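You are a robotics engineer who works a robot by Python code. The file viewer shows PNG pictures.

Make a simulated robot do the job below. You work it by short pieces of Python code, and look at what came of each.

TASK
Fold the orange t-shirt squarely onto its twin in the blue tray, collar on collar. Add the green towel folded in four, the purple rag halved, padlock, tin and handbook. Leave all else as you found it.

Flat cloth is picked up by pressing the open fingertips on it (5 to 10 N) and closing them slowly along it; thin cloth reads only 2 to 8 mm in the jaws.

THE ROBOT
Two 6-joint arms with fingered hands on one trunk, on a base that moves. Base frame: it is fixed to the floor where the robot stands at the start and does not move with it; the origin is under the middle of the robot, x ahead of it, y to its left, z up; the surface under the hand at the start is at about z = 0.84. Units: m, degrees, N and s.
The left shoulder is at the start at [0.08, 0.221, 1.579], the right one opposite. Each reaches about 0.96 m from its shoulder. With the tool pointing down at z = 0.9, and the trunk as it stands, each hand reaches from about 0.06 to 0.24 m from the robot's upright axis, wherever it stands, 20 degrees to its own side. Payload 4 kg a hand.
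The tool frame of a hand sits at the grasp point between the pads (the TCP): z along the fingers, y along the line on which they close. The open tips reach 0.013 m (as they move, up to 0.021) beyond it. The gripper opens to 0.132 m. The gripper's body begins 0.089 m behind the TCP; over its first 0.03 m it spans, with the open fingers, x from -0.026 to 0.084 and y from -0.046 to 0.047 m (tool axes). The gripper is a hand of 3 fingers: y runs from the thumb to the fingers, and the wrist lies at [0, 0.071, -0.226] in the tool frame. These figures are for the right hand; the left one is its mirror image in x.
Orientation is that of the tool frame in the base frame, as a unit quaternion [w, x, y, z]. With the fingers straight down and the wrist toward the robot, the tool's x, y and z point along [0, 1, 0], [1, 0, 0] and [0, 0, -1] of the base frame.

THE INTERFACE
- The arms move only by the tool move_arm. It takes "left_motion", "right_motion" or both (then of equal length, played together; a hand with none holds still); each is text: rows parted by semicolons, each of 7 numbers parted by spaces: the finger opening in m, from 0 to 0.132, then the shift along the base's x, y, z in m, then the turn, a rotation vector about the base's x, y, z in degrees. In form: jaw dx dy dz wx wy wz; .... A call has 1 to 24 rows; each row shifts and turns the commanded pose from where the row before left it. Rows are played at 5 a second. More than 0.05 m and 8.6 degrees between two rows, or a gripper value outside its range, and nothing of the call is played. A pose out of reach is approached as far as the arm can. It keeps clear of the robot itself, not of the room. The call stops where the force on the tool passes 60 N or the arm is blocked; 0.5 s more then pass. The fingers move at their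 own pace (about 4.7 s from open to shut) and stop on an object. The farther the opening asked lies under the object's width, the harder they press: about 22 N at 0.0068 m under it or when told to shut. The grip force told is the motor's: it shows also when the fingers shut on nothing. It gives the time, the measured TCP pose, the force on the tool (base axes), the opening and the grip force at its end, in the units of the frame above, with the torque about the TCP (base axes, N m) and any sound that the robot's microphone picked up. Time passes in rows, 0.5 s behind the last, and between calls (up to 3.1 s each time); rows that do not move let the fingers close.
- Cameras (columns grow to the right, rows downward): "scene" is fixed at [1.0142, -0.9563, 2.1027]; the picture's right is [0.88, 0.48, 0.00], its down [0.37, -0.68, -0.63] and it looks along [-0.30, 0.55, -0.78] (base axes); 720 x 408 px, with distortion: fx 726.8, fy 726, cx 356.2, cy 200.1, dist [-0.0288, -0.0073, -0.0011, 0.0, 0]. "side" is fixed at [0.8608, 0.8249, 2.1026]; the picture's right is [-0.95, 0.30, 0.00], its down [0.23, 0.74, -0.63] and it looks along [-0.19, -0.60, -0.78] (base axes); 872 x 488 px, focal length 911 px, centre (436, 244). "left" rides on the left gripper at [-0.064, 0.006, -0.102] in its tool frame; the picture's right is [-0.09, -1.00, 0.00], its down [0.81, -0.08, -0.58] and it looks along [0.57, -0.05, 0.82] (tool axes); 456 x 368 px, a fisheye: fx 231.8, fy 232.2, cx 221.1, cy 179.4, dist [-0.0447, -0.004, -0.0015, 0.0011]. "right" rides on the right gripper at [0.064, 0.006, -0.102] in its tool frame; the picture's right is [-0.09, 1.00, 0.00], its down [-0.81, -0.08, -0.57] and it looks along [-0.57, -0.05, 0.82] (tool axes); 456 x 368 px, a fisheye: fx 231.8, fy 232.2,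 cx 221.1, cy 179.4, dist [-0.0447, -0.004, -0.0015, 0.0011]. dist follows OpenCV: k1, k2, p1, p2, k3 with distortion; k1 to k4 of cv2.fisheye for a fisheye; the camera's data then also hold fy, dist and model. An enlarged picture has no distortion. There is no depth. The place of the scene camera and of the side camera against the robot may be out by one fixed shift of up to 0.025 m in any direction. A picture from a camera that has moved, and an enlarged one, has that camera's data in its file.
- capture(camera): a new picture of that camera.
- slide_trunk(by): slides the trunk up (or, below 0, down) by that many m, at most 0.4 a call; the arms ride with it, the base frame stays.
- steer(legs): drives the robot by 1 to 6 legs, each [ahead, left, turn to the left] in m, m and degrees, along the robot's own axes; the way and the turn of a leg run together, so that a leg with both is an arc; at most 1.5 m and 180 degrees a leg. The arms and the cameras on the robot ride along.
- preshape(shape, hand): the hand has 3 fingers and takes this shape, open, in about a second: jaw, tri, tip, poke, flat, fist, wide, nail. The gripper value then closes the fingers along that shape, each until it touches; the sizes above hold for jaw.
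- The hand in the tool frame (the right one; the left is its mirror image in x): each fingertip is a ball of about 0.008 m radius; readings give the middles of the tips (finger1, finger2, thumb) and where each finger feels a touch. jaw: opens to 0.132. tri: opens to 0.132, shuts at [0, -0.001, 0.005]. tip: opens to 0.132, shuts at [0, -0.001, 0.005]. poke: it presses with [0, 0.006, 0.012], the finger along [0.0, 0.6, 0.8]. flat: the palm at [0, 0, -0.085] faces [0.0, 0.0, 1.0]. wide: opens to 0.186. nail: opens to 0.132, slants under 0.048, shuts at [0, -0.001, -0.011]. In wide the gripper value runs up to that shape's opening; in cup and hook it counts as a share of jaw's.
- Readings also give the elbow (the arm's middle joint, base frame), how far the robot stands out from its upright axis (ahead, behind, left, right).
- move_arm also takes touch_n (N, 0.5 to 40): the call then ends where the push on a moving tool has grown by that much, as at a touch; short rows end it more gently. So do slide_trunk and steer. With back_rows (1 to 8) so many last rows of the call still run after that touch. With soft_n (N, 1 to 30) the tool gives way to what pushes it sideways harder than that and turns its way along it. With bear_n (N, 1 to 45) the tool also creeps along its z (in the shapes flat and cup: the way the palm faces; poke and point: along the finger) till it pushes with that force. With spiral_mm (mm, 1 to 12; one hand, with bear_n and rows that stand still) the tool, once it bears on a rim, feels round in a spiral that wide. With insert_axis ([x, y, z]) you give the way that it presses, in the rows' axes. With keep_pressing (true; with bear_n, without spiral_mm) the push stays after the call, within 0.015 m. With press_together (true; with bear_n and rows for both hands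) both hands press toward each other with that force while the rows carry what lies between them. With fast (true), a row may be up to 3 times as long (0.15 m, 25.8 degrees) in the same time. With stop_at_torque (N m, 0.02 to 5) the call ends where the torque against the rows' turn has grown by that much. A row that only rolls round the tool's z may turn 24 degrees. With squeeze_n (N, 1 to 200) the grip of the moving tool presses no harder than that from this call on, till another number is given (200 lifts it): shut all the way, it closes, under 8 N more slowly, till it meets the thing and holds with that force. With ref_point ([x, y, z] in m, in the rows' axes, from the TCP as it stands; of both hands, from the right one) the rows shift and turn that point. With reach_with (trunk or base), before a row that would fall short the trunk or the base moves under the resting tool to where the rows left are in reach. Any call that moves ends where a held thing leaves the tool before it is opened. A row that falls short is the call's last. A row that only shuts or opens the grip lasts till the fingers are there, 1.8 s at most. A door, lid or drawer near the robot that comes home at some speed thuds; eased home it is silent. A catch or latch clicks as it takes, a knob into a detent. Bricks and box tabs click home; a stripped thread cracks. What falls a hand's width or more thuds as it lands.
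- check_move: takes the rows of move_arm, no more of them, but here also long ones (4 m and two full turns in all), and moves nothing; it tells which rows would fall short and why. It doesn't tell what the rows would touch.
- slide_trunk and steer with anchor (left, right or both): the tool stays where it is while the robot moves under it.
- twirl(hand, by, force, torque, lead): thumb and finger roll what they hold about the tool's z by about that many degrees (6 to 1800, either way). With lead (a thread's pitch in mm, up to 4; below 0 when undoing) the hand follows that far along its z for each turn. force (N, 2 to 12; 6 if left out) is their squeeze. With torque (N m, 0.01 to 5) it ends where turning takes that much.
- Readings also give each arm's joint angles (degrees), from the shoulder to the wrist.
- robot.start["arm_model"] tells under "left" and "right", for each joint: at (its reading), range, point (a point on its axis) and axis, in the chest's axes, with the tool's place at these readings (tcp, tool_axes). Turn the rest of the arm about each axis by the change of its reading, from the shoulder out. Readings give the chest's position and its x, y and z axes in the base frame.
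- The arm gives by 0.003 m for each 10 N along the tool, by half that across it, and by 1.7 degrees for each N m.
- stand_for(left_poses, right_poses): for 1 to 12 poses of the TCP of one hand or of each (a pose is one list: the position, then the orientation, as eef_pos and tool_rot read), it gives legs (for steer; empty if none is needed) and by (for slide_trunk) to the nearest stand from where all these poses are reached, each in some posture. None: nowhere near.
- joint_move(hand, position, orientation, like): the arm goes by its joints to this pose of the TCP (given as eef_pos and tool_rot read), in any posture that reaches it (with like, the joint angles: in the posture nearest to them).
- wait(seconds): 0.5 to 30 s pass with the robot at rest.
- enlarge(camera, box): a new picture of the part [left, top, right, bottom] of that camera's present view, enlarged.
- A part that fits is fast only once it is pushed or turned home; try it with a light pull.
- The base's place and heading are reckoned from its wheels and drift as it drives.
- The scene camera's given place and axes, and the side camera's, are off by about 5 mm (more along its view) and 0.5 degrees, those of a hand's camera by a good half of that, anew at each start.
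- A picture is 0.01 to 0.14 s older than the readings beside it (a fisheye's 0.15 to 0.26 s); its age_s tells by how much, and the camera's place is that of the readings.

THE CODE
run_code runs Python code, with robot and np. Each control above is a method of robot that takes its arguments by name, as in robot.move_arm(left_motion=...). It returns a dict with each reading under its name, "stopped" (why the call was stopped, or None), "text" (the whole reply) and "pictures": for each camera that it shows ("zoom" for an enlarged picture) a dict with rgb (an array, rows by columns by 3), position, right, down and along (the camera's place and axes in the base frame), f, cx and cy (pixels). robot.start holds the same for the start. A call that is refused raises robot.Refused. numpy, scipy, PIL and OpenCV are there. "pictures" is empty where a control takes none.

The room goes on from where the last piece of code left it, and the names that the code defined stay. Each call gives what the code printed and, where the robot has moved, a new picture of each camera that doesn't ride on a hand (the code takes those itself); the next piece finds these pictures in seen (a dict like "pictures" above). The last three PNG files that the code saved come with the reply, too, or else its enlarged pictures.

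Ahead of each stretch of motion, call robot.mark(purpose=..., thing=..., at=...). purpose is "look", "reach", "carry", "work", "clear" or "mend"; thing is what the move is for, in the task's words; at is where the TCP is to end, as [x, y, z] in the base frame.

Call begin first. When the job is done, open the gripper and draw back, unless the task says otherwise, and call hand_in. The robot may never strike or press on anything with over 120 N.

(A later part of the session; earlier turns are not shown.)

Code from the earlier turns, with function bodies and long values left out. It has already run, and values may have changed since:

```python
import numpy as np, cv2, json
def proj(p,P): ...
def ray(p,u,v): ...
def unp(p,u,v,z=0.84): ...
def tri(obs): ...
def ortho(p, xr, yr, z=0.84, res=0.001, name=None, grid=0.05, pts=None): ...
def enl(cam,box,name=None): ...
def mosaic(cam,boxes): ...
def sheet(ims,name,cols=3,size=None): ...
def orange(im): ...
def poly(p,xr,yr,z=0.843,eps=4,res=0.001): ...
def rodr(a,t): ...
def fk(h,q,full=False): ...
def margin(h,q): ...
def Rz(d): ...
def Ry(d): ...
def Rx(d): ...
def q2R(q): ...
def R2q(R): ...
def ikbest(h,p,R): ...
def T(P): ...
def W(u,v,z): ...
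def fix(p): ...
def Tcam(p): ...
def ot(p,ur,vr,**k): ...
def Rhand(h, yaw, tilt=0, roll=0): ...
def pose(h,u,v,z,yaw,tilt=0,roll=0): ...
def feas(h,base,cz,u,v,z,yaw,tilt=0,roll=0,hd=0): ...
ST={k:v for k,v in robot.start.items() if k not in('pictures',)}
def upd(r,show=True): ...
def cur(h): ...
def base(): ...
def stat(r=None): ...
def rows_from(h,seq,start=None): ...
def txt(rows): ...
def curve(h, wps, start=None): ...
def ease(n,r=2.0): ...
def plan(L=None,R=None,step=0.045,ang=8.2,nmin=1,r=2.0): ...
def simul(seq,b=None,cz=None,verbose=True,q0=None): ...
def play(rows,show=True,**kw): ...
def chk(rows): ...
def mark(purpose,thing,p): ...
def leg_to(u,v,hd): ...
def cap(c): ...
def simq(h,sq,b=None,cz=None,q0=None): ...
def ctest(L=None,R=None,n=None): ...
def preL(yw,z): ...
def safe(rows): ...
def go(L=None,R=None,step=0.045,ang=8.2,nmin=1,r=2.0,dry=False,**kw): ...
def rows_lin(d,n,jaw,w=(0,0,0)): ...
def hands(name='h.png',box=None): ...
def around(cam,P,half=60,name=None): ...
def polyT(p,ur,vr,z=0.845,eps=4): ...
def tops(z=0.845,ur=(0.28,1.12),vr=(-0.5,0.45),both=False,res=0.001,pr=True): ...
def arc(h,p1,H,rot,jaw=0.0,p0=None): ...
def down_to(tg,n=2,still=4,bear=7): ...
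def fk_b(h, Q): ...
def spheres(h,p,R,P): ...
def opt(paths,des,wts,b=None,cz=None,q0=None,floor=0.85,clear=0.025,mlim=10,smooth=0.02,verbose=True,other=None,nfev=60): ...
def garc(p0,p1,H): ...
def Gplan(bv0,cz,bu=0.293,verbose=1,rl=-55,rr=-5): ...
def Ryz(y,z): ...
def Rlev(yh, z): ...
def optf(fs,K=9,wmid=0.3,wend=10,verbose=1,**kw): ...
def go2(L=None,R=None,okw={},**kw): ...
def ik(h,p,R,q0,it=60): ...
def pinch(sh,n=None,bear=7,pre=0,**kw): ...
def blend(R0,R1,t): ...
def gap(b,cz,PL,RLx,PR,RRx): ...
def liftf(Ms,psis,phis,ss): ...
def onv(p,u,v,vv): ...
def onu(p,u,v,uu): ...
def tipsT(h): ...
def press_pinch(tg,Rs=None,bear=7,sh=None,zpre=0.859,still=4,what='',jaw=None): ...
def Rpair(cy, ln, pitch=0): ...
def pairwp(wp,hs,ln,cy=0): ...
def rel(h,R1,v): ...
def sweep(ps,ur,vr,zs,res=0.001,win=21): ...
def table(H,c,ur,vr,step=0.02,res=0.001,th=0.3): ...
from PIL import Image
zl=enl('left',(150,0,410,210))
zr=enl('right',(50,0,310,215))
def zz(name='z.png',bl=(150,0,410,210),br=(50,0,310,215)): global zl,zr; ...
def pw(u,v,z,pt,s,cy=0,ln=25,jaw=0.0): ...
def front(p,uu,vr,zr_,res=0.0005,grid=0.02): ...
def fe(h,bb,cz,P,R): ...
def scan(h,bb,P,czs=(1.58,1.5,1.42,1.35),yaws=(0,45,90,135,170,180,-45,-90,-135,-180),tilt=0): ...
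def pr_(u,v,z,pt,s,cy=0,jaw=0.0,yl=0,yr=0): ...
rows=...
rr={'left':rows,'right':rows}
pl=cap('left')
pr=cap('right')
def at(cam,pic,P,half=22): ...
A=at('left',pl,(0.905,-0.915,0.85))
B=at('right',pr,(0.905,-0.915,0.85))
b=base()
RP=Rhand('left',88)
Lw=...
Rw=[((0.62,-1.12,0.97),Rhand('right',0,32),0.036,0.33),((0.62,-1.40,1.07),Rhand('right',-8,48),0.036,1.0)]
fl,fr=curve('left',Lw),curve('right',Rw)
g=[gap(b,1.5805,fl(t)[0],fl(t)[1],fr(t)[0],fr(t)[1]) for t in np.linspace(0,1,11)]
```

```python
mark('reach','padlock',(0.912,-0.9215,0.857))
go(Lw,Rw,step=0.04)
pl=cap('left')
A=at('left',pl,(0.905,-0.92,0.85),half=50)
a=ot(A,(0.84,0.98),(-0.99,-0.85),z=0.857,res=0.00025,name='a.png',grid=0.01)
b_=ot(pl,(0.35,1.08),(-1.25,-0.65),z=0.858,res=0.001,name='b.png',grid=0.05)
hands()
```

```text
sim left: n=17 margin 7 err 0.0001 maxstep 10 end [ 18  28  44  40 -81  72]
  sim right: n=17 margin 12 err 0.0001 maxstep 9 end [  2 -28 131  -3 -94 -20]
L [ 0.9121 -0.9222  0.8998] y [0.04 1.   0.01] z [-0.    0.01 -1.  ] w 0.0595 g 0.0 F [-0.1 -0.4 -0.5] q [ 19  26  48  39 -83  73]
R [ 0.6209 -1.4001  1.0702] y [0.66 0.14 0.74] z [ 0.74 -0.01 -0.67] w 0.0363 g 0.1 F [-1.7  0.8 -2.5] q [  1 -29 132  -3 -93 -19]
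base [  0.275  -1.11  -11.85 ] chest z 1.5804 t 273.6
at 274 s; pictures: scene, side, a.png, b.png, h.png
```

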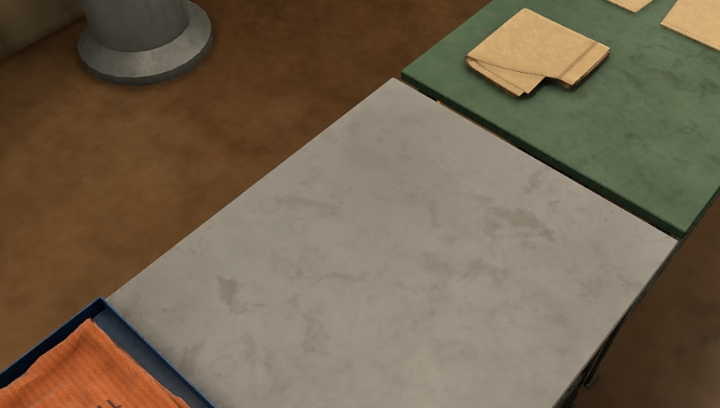

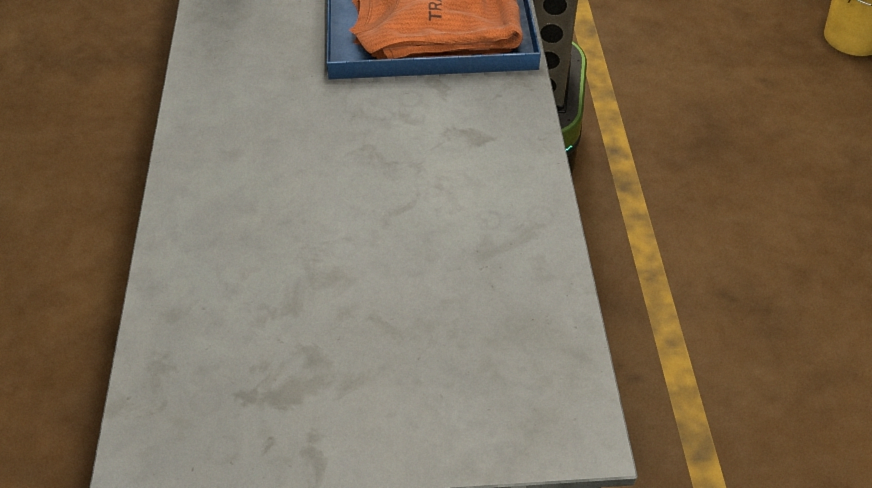

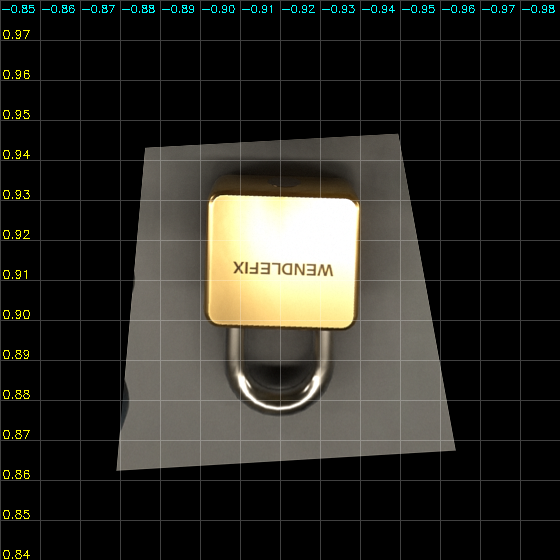

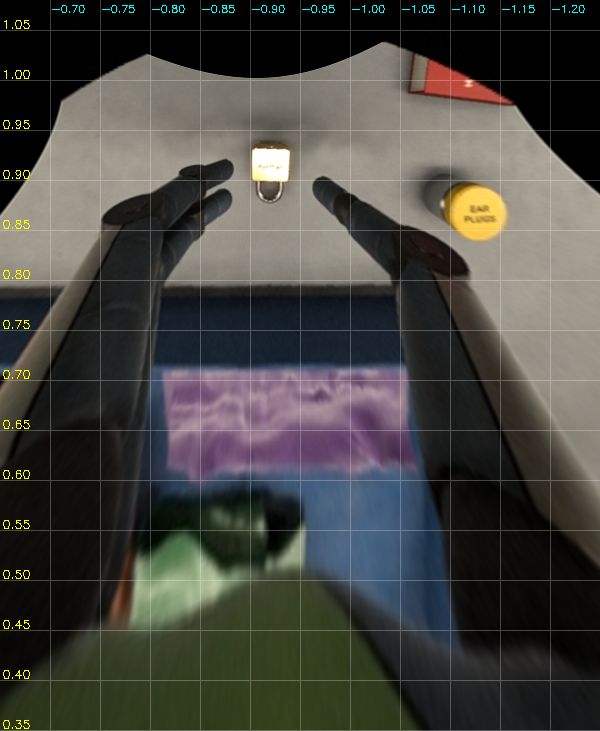

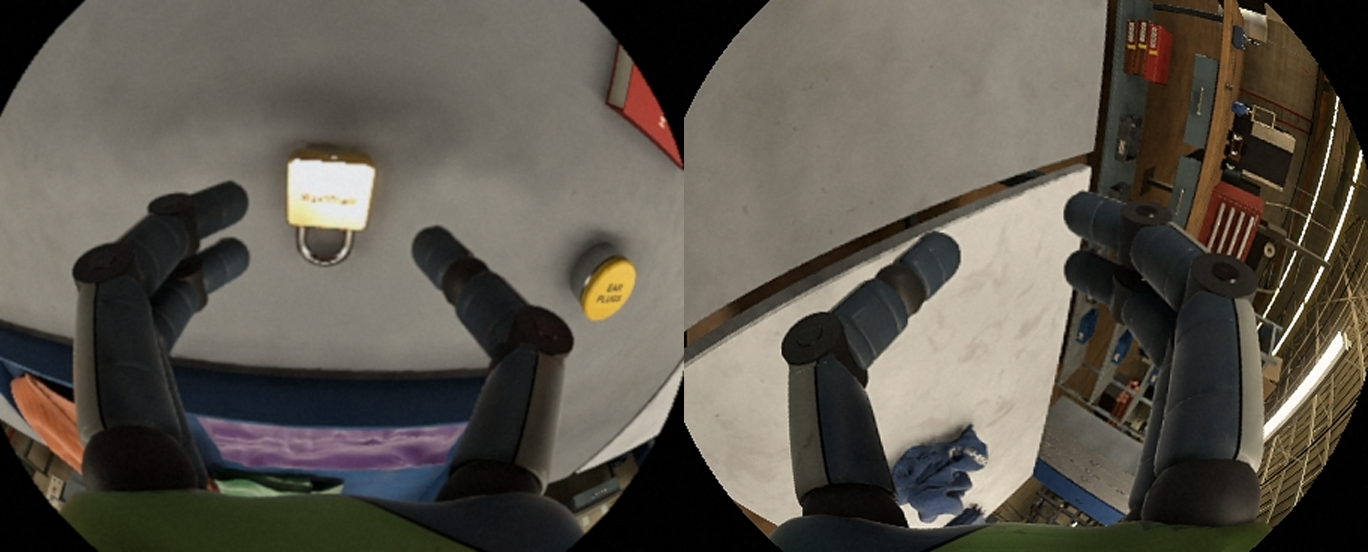

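```python
acc=0
for i in range(4):
    a=enl('left',(135,270,235,368)); acc=acc+a['rgb'].astype(float)
acc/=4; im=(255*np.clip(acc/170,0,1)**0.5).astype(np.uint8)
Image.fromarray(cv2.resize(im[::-1,::-1][120:400],None,fx=3.5,fy=3.5,interpolation=cv2.INTER_CUBIC)).save('z.png')
A=at('left',pl,(0.865,-1.115,0.86),half=40); TinA=A
a=ot(A,(0.81,0.93),(-1.18,-1.06),z=0.868,res=0.00025,name='a.png',grid=0.01)
```

```text
at 274 s; pictures: z.png, a.png
```

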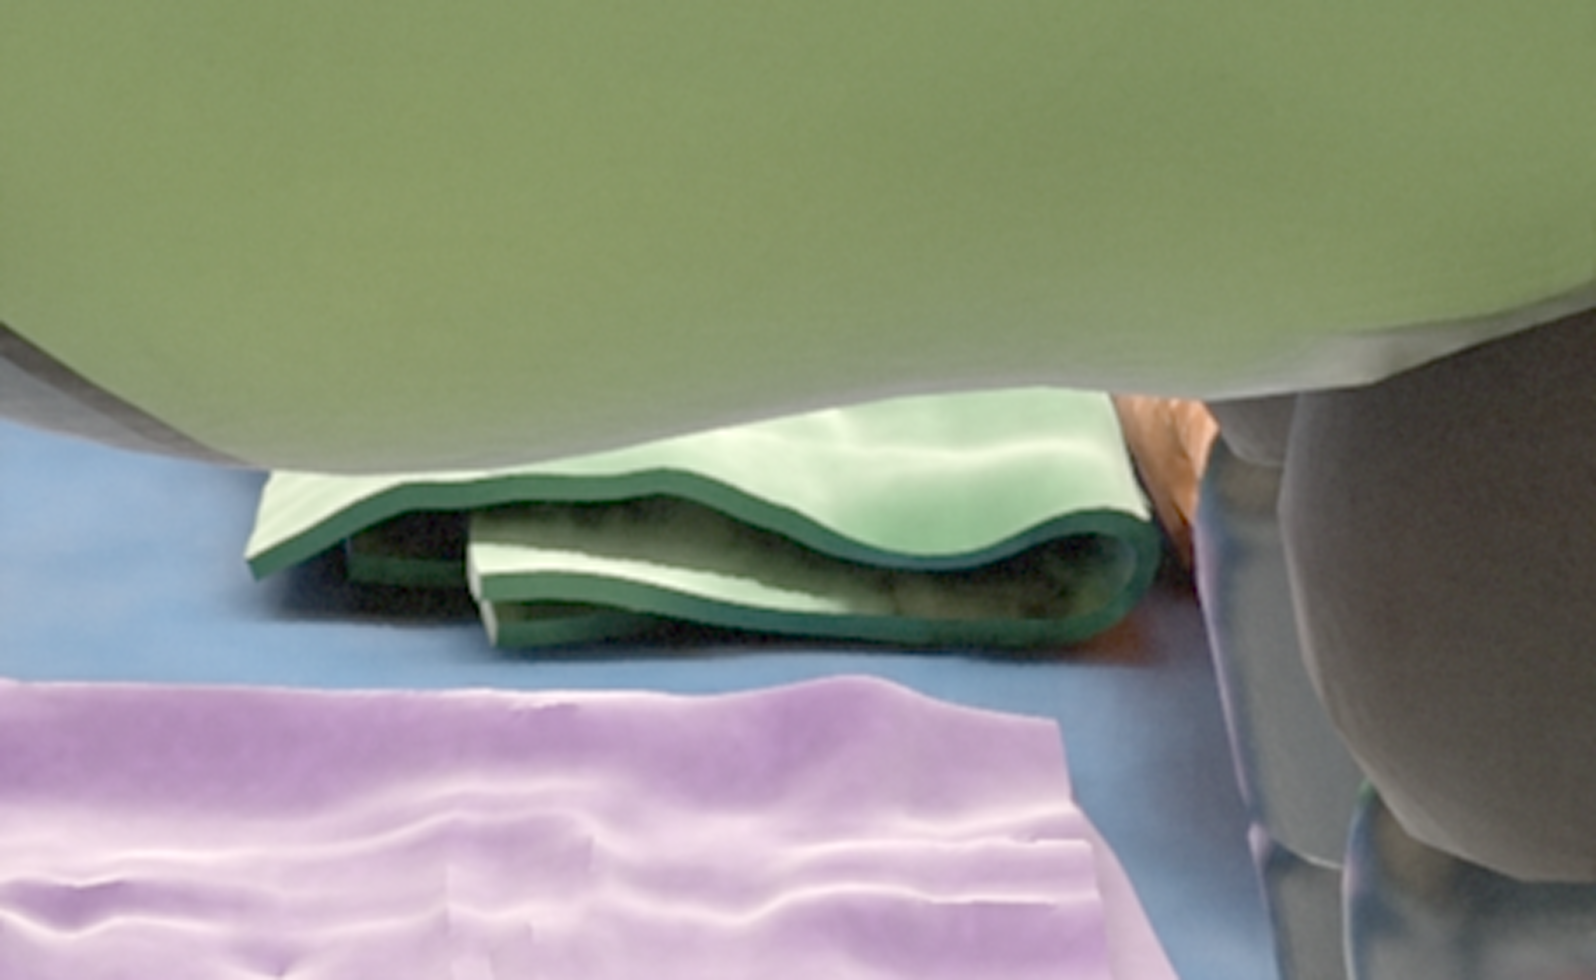

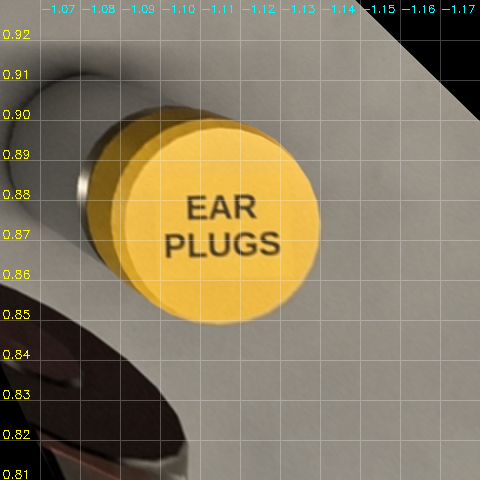

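```python
mark('reach','padlock',(0.9135,-0.9205,0.857))
go([((0.9135,-0.9205,0.8572),RP,0.056)],None,step=0.018,show=False)
r=play({'left':rows_lin((0,0,0),4,[0.046,0.036,0.028,0.028])})
print([l for l in r['text'].split('\n') if 'left' in l and ('touch' in l or 'tips' in l)])
hands()
```

```text
sim left: n=4 margin 10 err 0.0025 maxstep 15 end [ 18  41  12  44 -67  59]
   > left_touch: [[-0.0125, 0.0212, 0.0042], [0.0107, 0.0205, 0.005], [0.0003, -0.0192, 0.0028]]
L [ 0.9143 -0.9202  0.8569] y [ 0.03  1.   -0.  ] z [-0. -0. -1.] w 0.0391 g 21.4 F [-0.7 -0.2  0. ] q [ 19  35  24  42 -72  63]
R [ 0.6207 -1.4003  1.07  ] y [0.66 0.14 0.74] z [ 0.74 -0.01 -0.67] w 0.0363 g 0.0 F [-1.   0.2 -2.7] q [  1 -29 132  -3 -93 -19]
base [  0.275  -1.11  -11.85 ] chest z 1.5804 t 276.8
['left_fingertips: [[-0.0119, 0.0267, 0.0041], [0.0124, 0.0259, 0.0048], [0.0002, -0.0254, 0.0026]]', 'left_touch: [[-0.0125, 0.0212, 0.0042], [0.0107, 0.0205, 0.005], [0.0003, -0.0192, 0.0028]]']
at 277 s; pictures: scene, side, h.png
```

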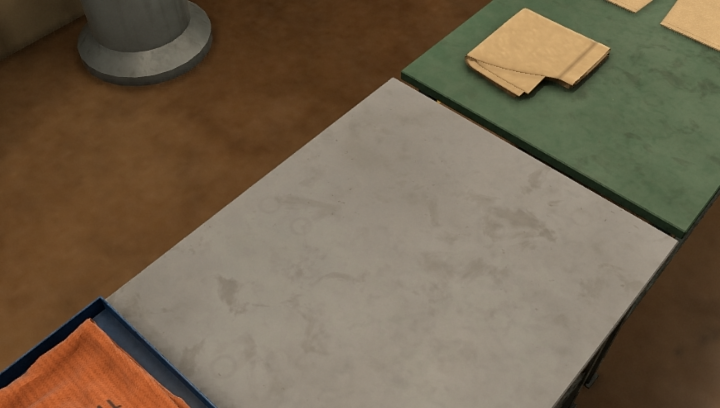

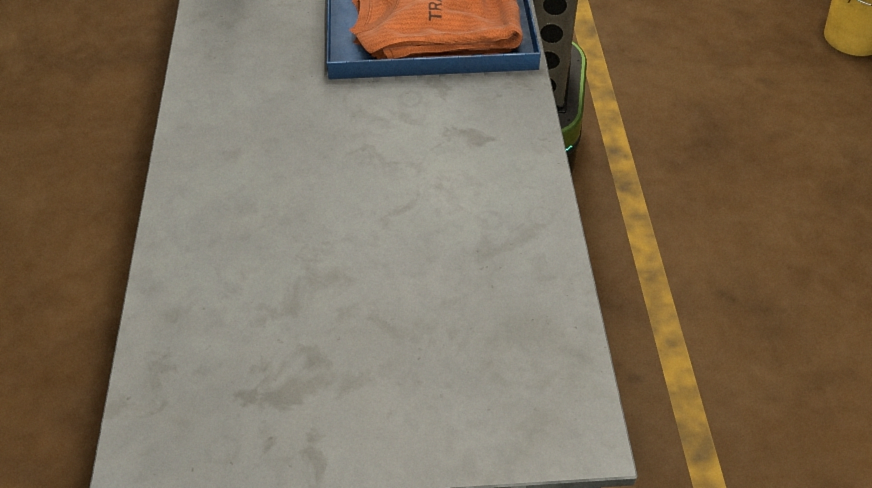

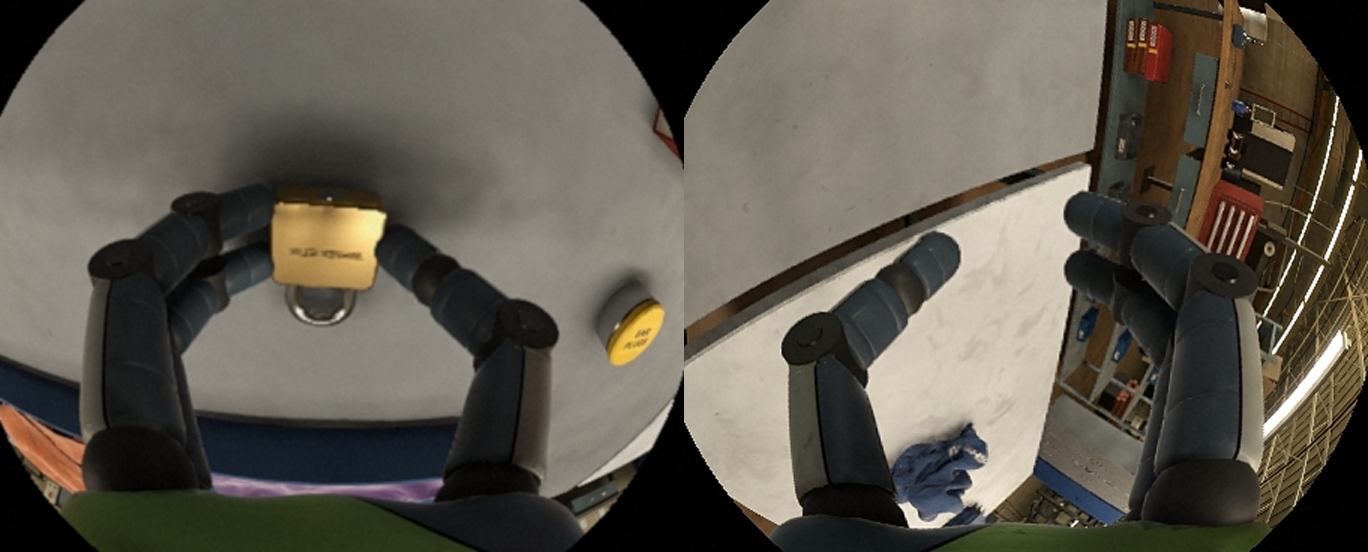

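```python
RP2=Rhand('left',90)
Lw=[((0.905,-0.922,0.905),RP,0.028,0.16),((0.80,-0.945,0.937),RP,0.028,0.42),((0.64,-0.98,0.93),RP2,0.028,0.74),((0.576,-0.992,0.893),RP2,0.028,0.91),((0.574,-0.992,0.871),RP2,0.028,1.0)]
go(Lw,None,step=0.04,dry=True)
mark('carry','padlock',(0.574,-0.992,0.862))
go(Lw,None,step=0.04)
r=play({'left':rows_lin((0,0,-0.012),3,0.028)},touch_n=3.5)
hands()
```

```text
sim left: n=16 margin 14 err 0.0001 maxstep 19 end [  8 -27 101  42 -75  82]
  sim left: n=16 margin 14 err 0.0001 maxstep 19 end [  8 -27 101  42 -75  82]
   > left_touch: [[-0.0113, 0.0212, 0.0038], [0.011, 0.0221, 0.0048], [-0.0003, -0.0187, 0.0035]]
L [ 0.5729 -0.9924  0.8713] y [ 0.    1.   -0.01] z [ 0.   -0.01 -1.  ] w 0.0384 g 21.8 F [ 0.5 -0.2 -0.8] q [ 10 -28 102  42 -76  80]
R [ 0.6199 -1.4006  1.0702] y [0.66 0.14 0.74] z [ 0.74 -0.01 -0.67] w 0.0363 g 0.0 F [-0.4  0.5 -2.2] q [  1 -29 132  -3 -93 -19]
base [  0.275  -1.11  -11.85 ] chest z 1.5804 t 281.2
   > left_touch: [[-0.012, 0.0216, 0.0038], [0.0116, 0.0203, 0.0058], [-0.0004, -0.0187, 0.003]]
L [ 0.5732 -0.9921  0.8607] y [ 0.    1.   -0.01] z [ 0.   -0.01 -1.  ] w 0.0384 g 21.6 F [ 0.1 -0.6  2.3] q [ 10 -28  99  42 -75  79]
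R [ 0.6199 -1.4007  1.0703] y [0.66 0.14 0.74] z [ 0.74 -0.01 -0.67] w 0.0363 g 0.2 F [-0.5  0.3 -2.2] q [  1 -29 132  -3 -93 -19]
base [  0.275  -1.11  -11.85 ] chest z 1.5805 t 282.2
at 282 s; pictures: scene, side, h.png
```

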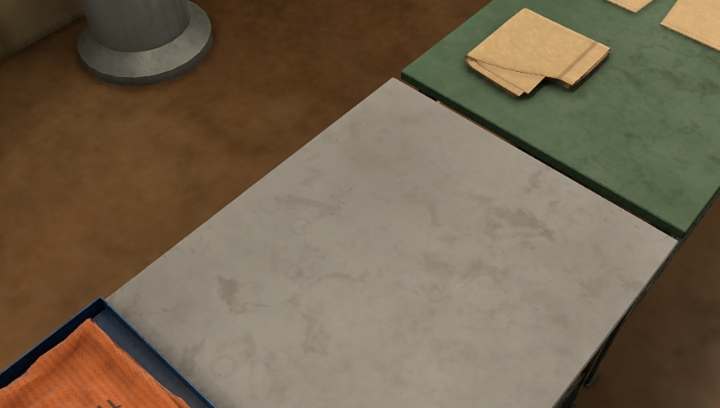

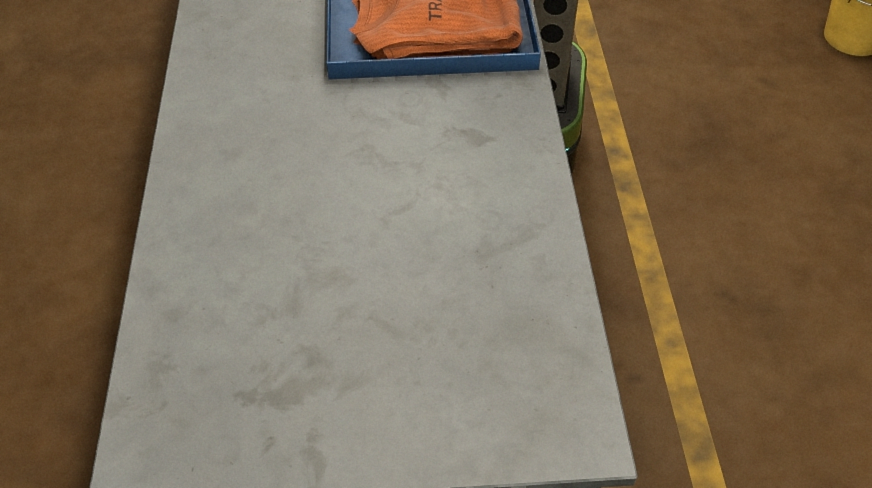

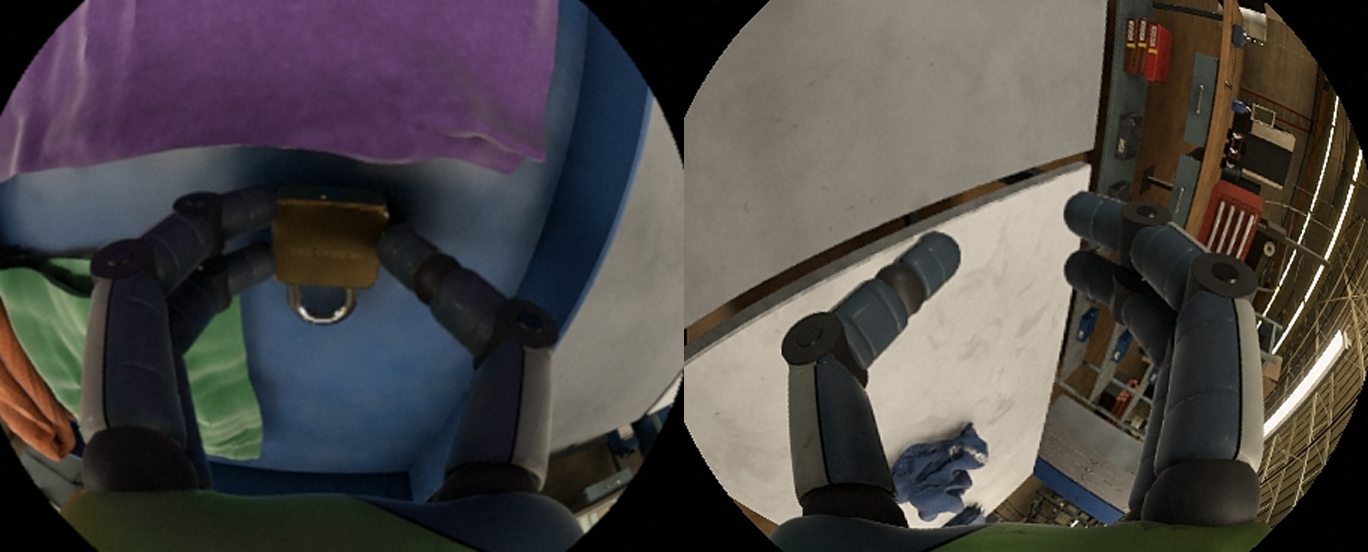

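```python
mark('clear','padlock',(0.575,-0.992,0.90))
play({'left':rows_lin((0,0,0.001),2,[0.044,0.052])},show=False)
RTn=Rhand('left',80)
Lw=[((0.577,-0.993,0.90),RP2,0.052,0.14),((0.66,-1.02,0.93),RP2,0.062,0.38),((0.80,-1.085,0.932),RTn,0.072,0.74),((0.874,-1.113,0.902),RTn,0.072,1.0)]
mark('reach','tin',(0.874,-1.113,0.857))
go(Lw,None,step=0.04)
pl=cap('left')
A=at('left',pl,(0.874,-1.113,0.86),half=70)
a=ot(A,(0.82,0.93),(-1.17,-1.06),z=0.869,res=0.00025,name='a.png',grid=0.01)
zl=enl('left',(200,0,400,130))
b_=ot(zl,(0.93,1.09),(-1.24,-1.04),z=0.86,res=0.0004,name='b.png',grid=0.01)
hands()
```

```text
sim left: n=14 margin 30 err 0.0001 maxstep 9 end [ -3  25  50  42 -75  84]
L [ 0.8742 -1.1133  0.9017] y [0.18 0.98 0.01] z [-0.    0.01 -1.  ] w 0.0707 g 0.0 F [-0.8 -0.3  0. ] q [ -3  22  54  41 -76  85]
R [ 0.6202 -1.4008  1.0701] y [0.66 0.14 0.74] z [ 0.74 -0.01 -0.67] w 0.0363 g 0.0 F [-0.8  0.  -2.3] q [  1 -29 132  -3 -93 -19]
base [  0.275  -1.11  -11.85 ] chest z 1.5804 t 287.0
at 287 s; pictures: scene, side, a.png, b.png, h.png
```

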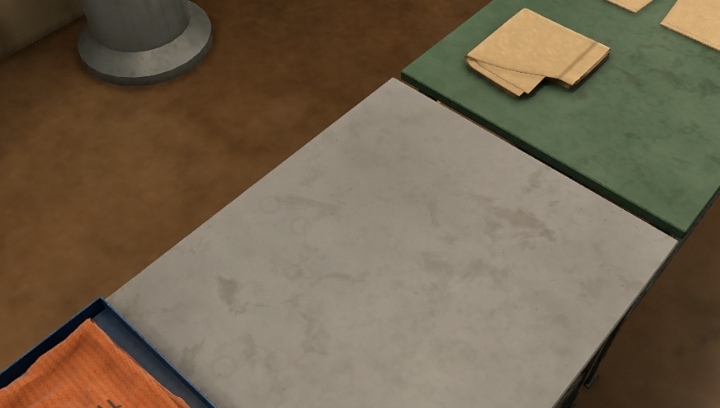

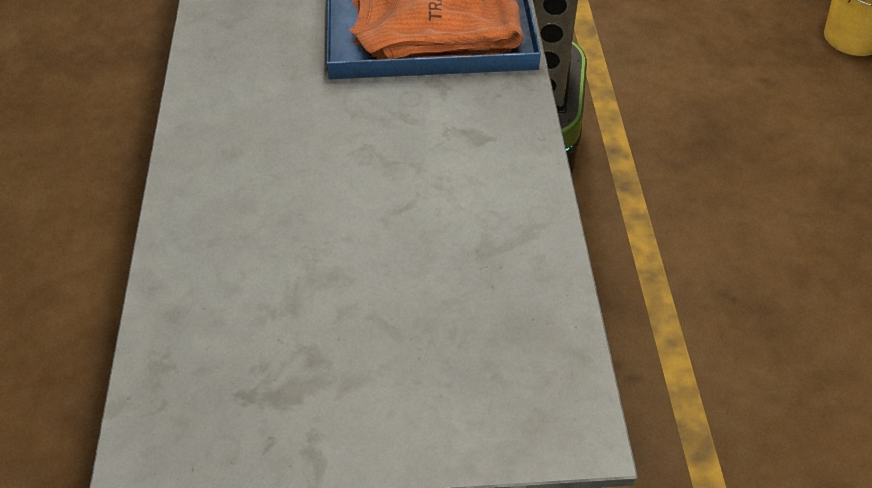

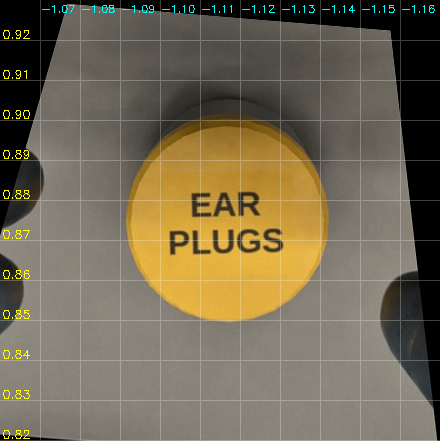

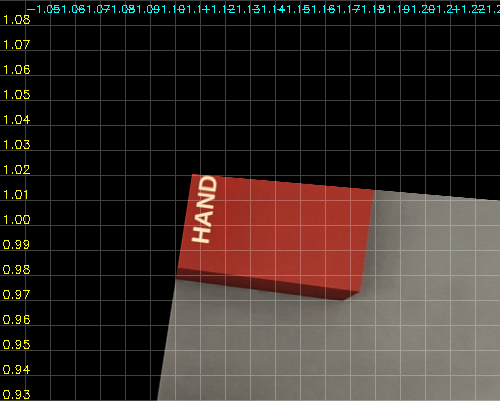

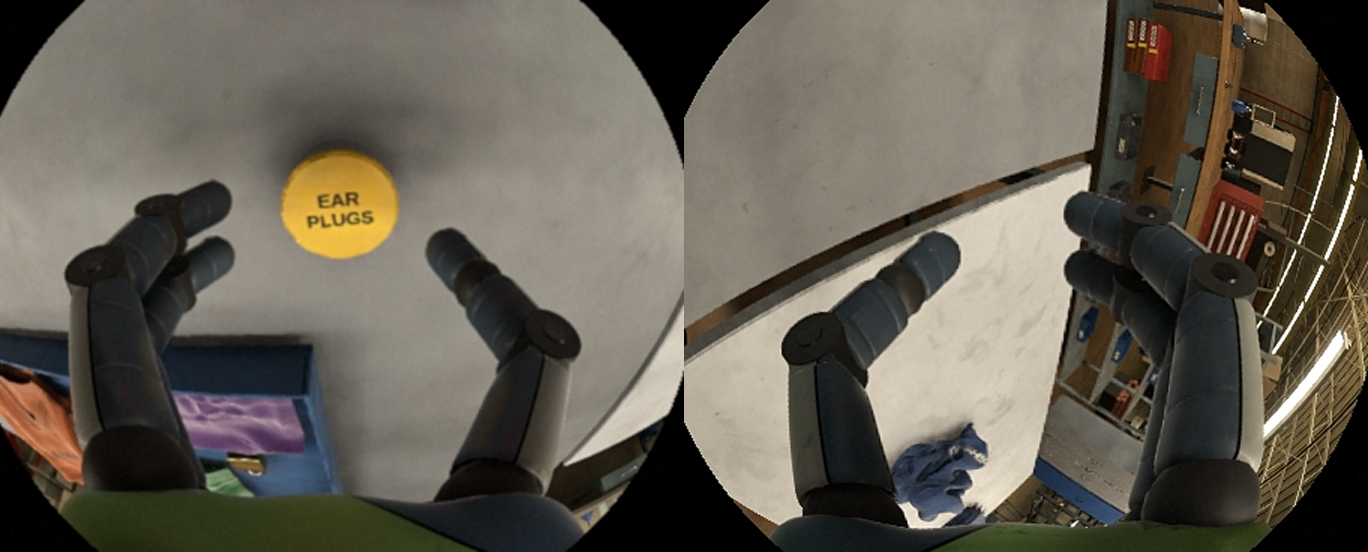

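```python
b=base()
for yw in (0,10,20):
  for z in (0.861,0.89,0.92):
    print(yw,z,fe('left',b,1.5805,(0.552,-1.049,z),Rhand('left',yw)))
Pt=np.array([0.874,-1.116,0.8572])
t=[(Pt,RTn,0.04),((0.865,-1.113,0.905),RTn,0.04),((0.76,-1.085,0.935),Rhand('left',55,3),0.04),((0.61,-1.053,0.925),Rhand('left',22,8),0.04),((0.554,-1.049,0.89),Rhand('left',12,4),0.04),((0.552,-1.049,0.861),Rhand('left',12),0.04)]
print(ctest(t))
```

```text
0 0.861 (5, [-20, -14, 90, 21, -110, 33])
0 0.89 (1, [-20, -16, 96, 22, -114, 35])
0 0.92 None
10 0.861 (8, [-18, -15, 91, 25, -107, 40])
10 0.89 (4, [-18, -17, 97, 26, -111, 42])
10 0.92 None
20 0.861 (12, [-16, -16, 92, 29, -103, 47])
20 0.89 (8, [-16, -18, 98, 30, -107, 49])
20 0.92 (4, [-16, -19, 104, 31, -111, 52])
every row is in reach
at 287 s; pictures: scene, side
```

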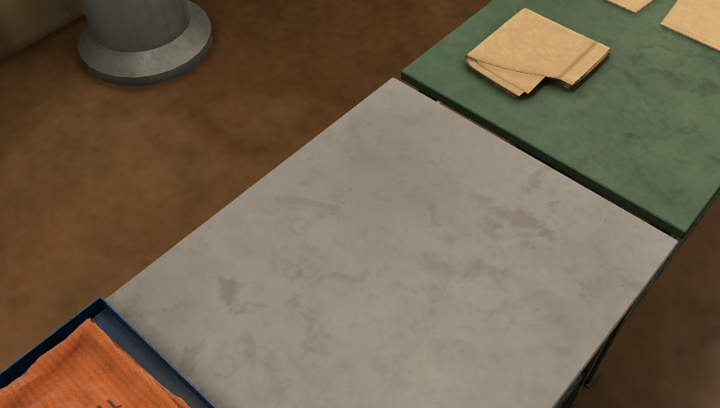

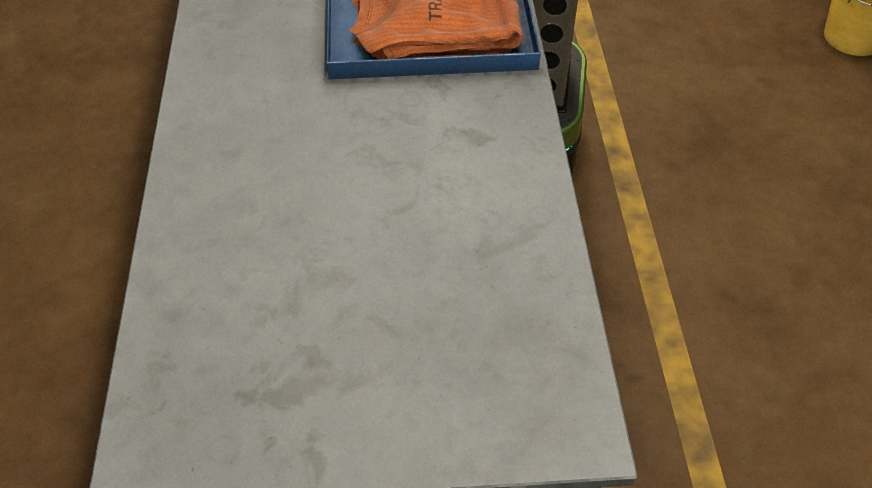

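```python
mark('reach','tin',Pt)
go([(Pt,RTn,0.066)],None,step=0.018,show=False)
r=play({'left':rows_lin((0,0,0),4,[0.056,0.046,0.038,0.038])},squeeze_n=10)
print([l for l in r['text'].split('\n') if 'left' in l and ('touch' in l or 'tips' in l)])
assert 0.042<ST['left_width']<0.056 and ST['left_gripper_force']>5
Lw=[((0.868,-1.114,0.903),RTn,0.038,0.15),((0.76,-1.083,0.937),Rhand('left',55,3),0.038,0.43),((0.61,-1.053,0.925),Rhand('left',22,8),0.038,0.76),((0.554,-1.049,0.892),Rhand('left',12,4),0.038,0.91),((0.551,-1.049,0.871),Rhand('left',12),0.038,1.0)]
mark('carry','tin',(0.551,-1.049,0.861))
go(Lw,None,step=0.04)
pl=cap('left')
a=ot(pl,(0.40,0.66),(-1.12,-0.92),z=0.846,res=0.0004,name='a.png',grid=0.02)
hands()
```

```text
sim left: n=4 margin 26 err 0.0001 maxstep 9 end [ -4  32  28  45 -65  74]
   > left_touch: [[-0.009, 0.0247, 0.0052], [0.0091, 0.0259, 0.0048], [0.0002, -0.0223, 0.0026]]
L [ 0.8741 -1.1158  0.8569] y [0.17 0.99 0.  ] z [ 0.  0. -1.] w 0.0434 g 9.9 F [0.2 0.3 0.1] q [ -3  27  37  44 -67  77]
R [ 0.6207 -1.4009  1.0699] y [0.66 0.14 0.74] z [ 0.74 -0.01 -0.67] w 0.0363 g 0.1 F [-0.8  0.3 -2.1] q [  1 -29 132  -3 -93 -19]
base [  0.275  -1.11  -11.85 ] chest z 1.5804 t 290.9
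['left_fingertips: [[-0.0118, 0.0294, 0.0048], [0.012, 0.0313, 0.0056], [0.0002, -0.0292, 0.0039]]', 'left_touch: [[-0.009, 0.0247, 0.0052], [0.0091, 0.0259, 0.0048], [0.0002, -0.0223, 0.0026]]']
  sim left: n=15 margin 7 err 0.0001 maxstep 10 end [ -17  -16   93   26 -108   42]
   > left_touch: [[-0.0083, 0.0241, 0.0049], [0.0091, 0.0249, 0.0056], [0.0002, -0.0234, 0.0027]]
L [ 0.5499 -1.0486  0.8718] y [ 0.98  0.2  -0.01] z [-0.01 -0.01 -1.  ] w 0.0437 g 10.2 F [ 0.6 -0.3 -0.3] q [ -17  -18   94   26 -108   41]
R [ 0.6202 -1.4008  1.0701] y [0.66 0.14 0.74] z [ 0.74 -0.01 -0.67] w 0.0363 g 0.0 F [-1.1  0.4 -2.3] q [  1 -29 132  -3 -93 -19]
base [  0.275  -1.11  -11.85 ] chest z 1.5804 t 294.4
at 294 s; pictures: scene, side, a.png, h.png
```

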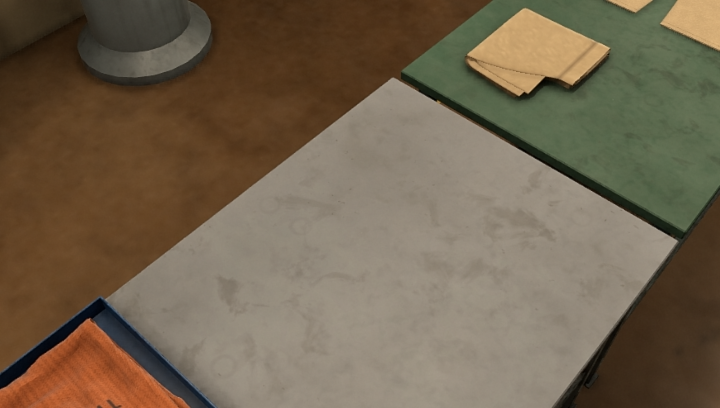

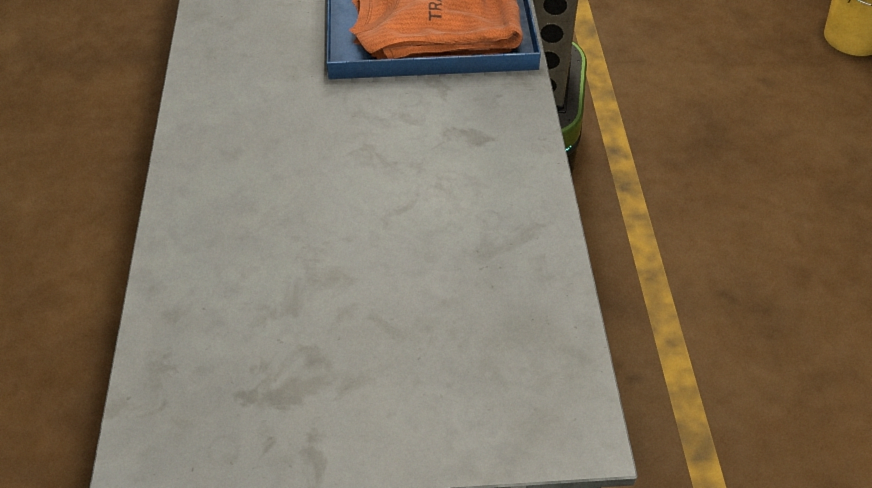

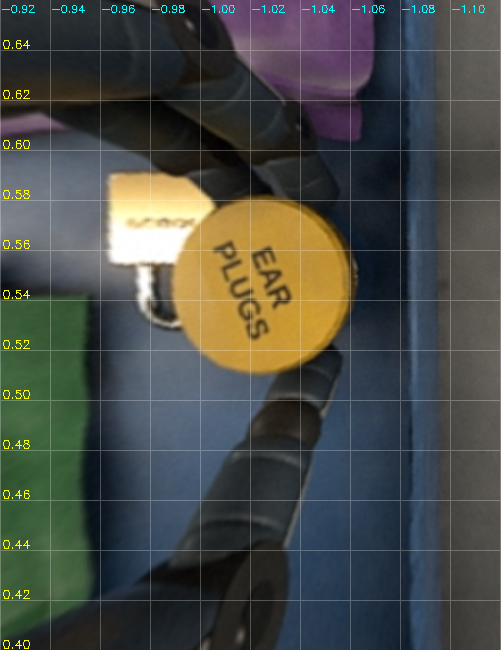

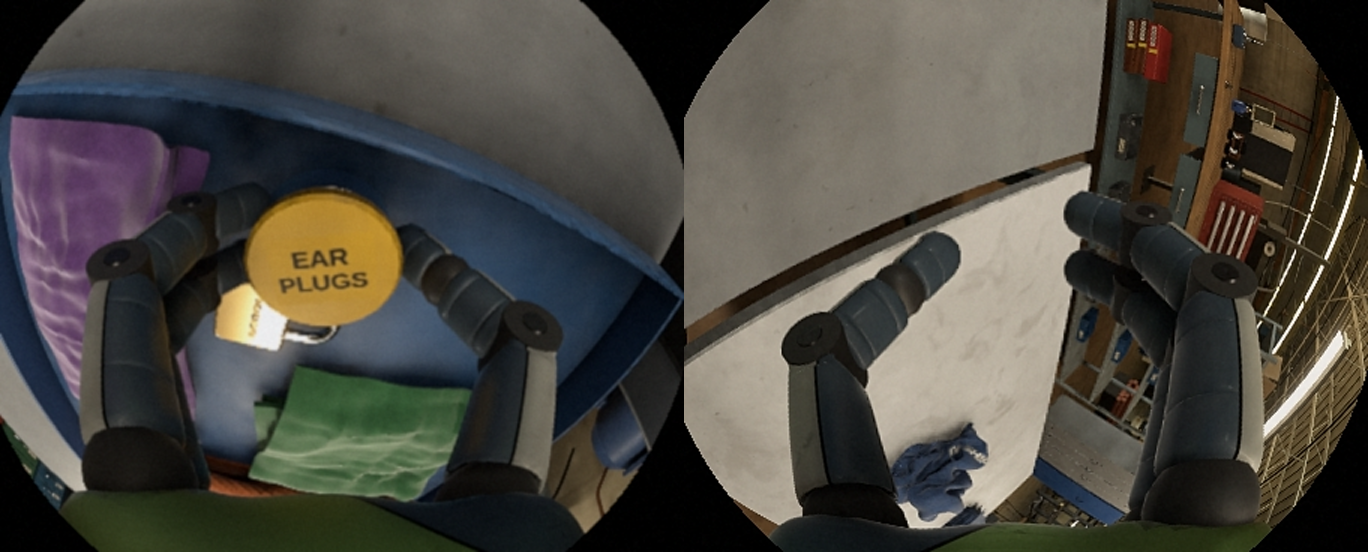

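```python
r=play({'left':rows_lin((0,0,-0.0125),3,0.038)},touch_n=3.5)
mark('clear','tin',(0.552,-1.049,0.90))
play({'left':rows_lin((0,0,0.001),2,[0.052,0.061])},show=False,squeeze_n=200)
RB=Rhand('left',82)
Lw=[((0.552,-1.049,0.893),Rhand('left',12,2),0.061,0.10),((0.60,-1.053,0.935),Rhand('left',22,12),0.07,0.24),((0.74,-1.075,1.0),Rhand('left',50,15),0.10,0.52),((0.90,-1.105,1.05),Rhand('left',75,8),0.13,0.8),((1.019,-1.126,1.065),RB,0.13,1.0)]
mark('reach','handbook',(1.019,-1.126,0.857))
go(Lw,None,step=0.042)
pl=cap('left')
A=at('left',pl,(1.019,-1.126,0.86),half=75)
a=ot(A,(0.95,1.09),(-1.21,-1.04),z=0.8615,res=0.00025,name='a.png',grid=0.01)
b_=ot(pl,(0.30,1.0),(-1.35,-0.65),z=0.858,res=0.001,name='b.png',grid=0.05)
hands()
```

```text
STOPPED: stopped in row 3 (left hand): the force on the tool changed by as much as was asked; the commanded pose now lies on the row's line, as far along as the tool got
   > left_touch: [[-0.0086, 0.0244, 0.0051], [0.0092, 0.0249, 0.0051], [0.0001, -0.0231, 0.0034]]
L [ 0.5492 -1.0485  0.8603] y [ 0.98  0.2  -0.01] z [-0. -0. -1.] w 0.0437 g 10.0 F [-0.1  0.4  2.1] q [ -17  -17   92   26 -106   41]
R [ 0.62   -1.4007  1.0701] y [0.66 0.14 0.74] z [ 0.74 -0.01 -0.67] w 0.0363 g 0.1 F [-0.8  0.  -2.3] q [  1 -29 132  -3 -93 -19]
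base [  0.275  -1.11  -11.85 ] chest z 1.5804 t 295.9
  sim left: n=17 margin 7 err 0.0000 maxstep 17 end [ -1  52  29  41 -80  88]
L [ 1.0201 -1.1257  1.0646] y [0.14 0.99 0.  ] z [-0.  0. -1.] w 0.1302 g 0.1 F [-0.2 -0.5 -0.6] q [ -1  48  37  40 -84  91]
R [ 0.6202 -1.4008  1.0701] y [0.66 0.14 0.74] z [ 0.74 -0.01 -0.67] w 0.0363 g 0.2 F [-0.8  0.3 -1.9] q [  1 -30 132  -3 -93 -19]
base [  0.275  -1.11  -11.85 ] chest z 1.5804 t 301.4
at 301 s; pictures: scene, side, a.png, b.png, h.png
```

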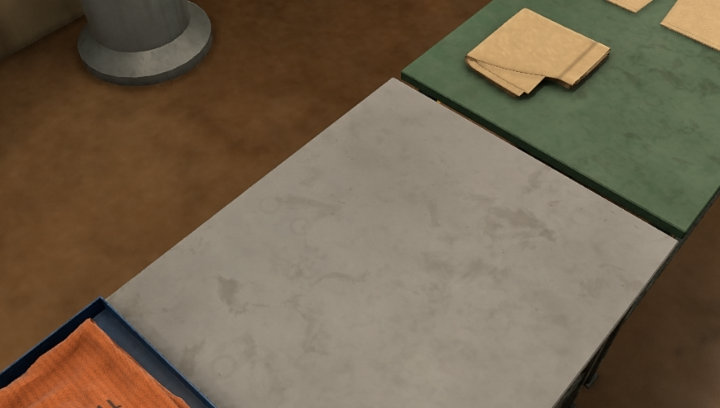

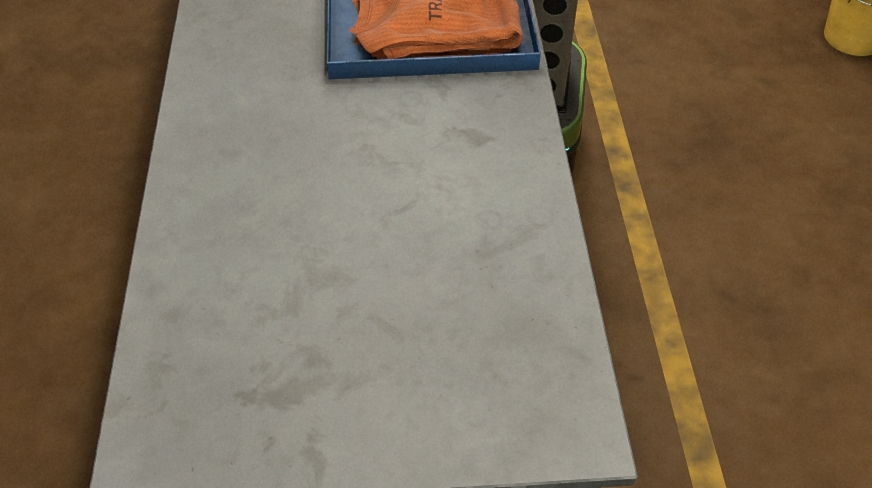

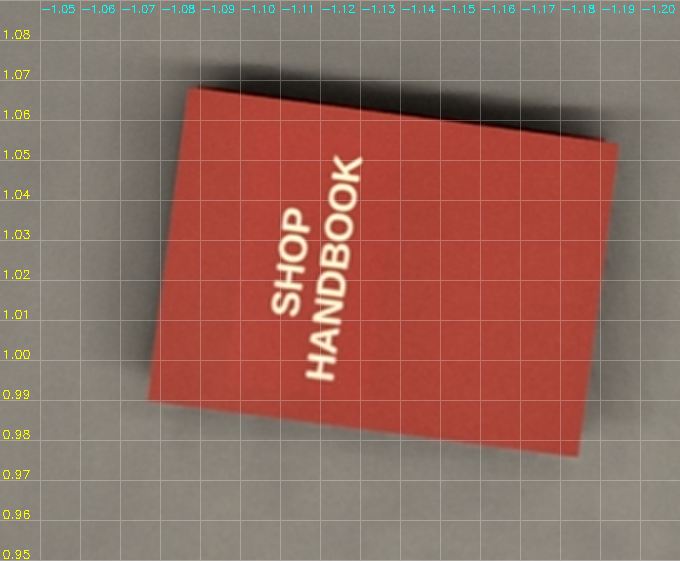

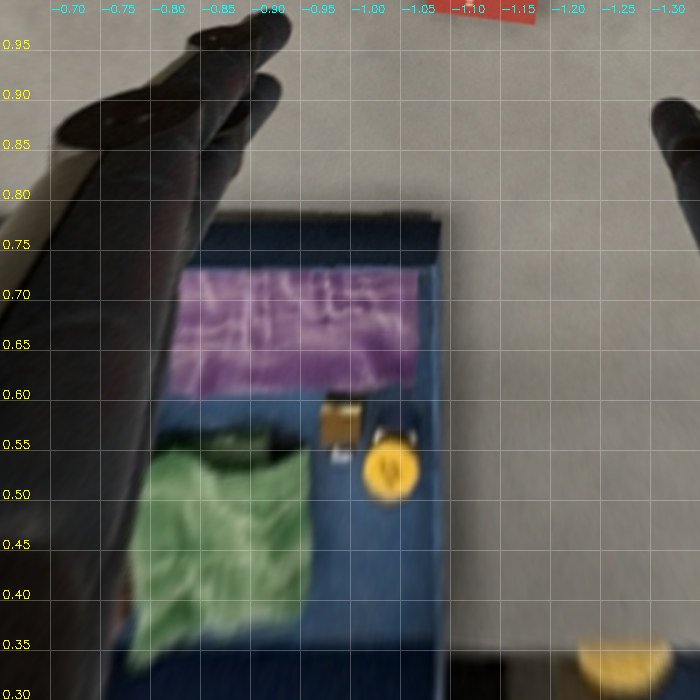

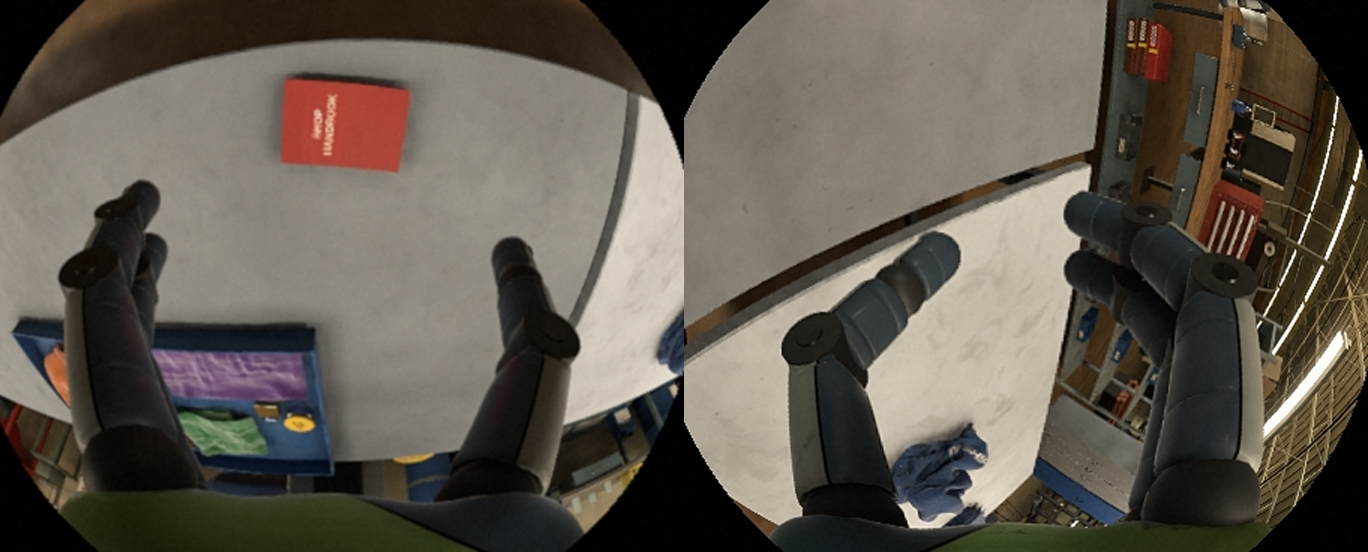

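```python
print(ctest([((1.021,-1.132,1.037),RB,0.13)]))
print(ctest([((1.021,-1.132,1.027),RB,0.13)]))
mark('reach','handbook',(1.021,-1.131,0.857))
upd(robot.slide_trunk(by=-0.178))
pl=cap('left')
A=enl('left',(100,10,350,260))
a=ot(A,(0.95,1.09),(-1.22,-1.04),z=0.8615,res=0.00025,name='a.png',grid=0.01)
hands()
```

```text
every row is in reach
every row is in reach
L [ 1.0203 -1.1262  0.8872] y [0.14 0.99 0.  ] z [-0.  0. -1.] w 0.1302 g 0.1 F [0.3 0.1 0.3] q [ -1  48  38  40 -84  91]
R [ 0.6204 -1.4009  0.8932] y [0.66 0.14 0.74] z [ 0.74 -0.01 -0.67] w 0.0363 g 0.0 F [-1.2  0.3 -2.6] q [  1 -30 132  -3 -94 -19]
base [  0.275  -1.11  -11.85 ] chest z 1.4021 t 304.0
at 304 s; pictures: scene, side, a.png, h.png
```

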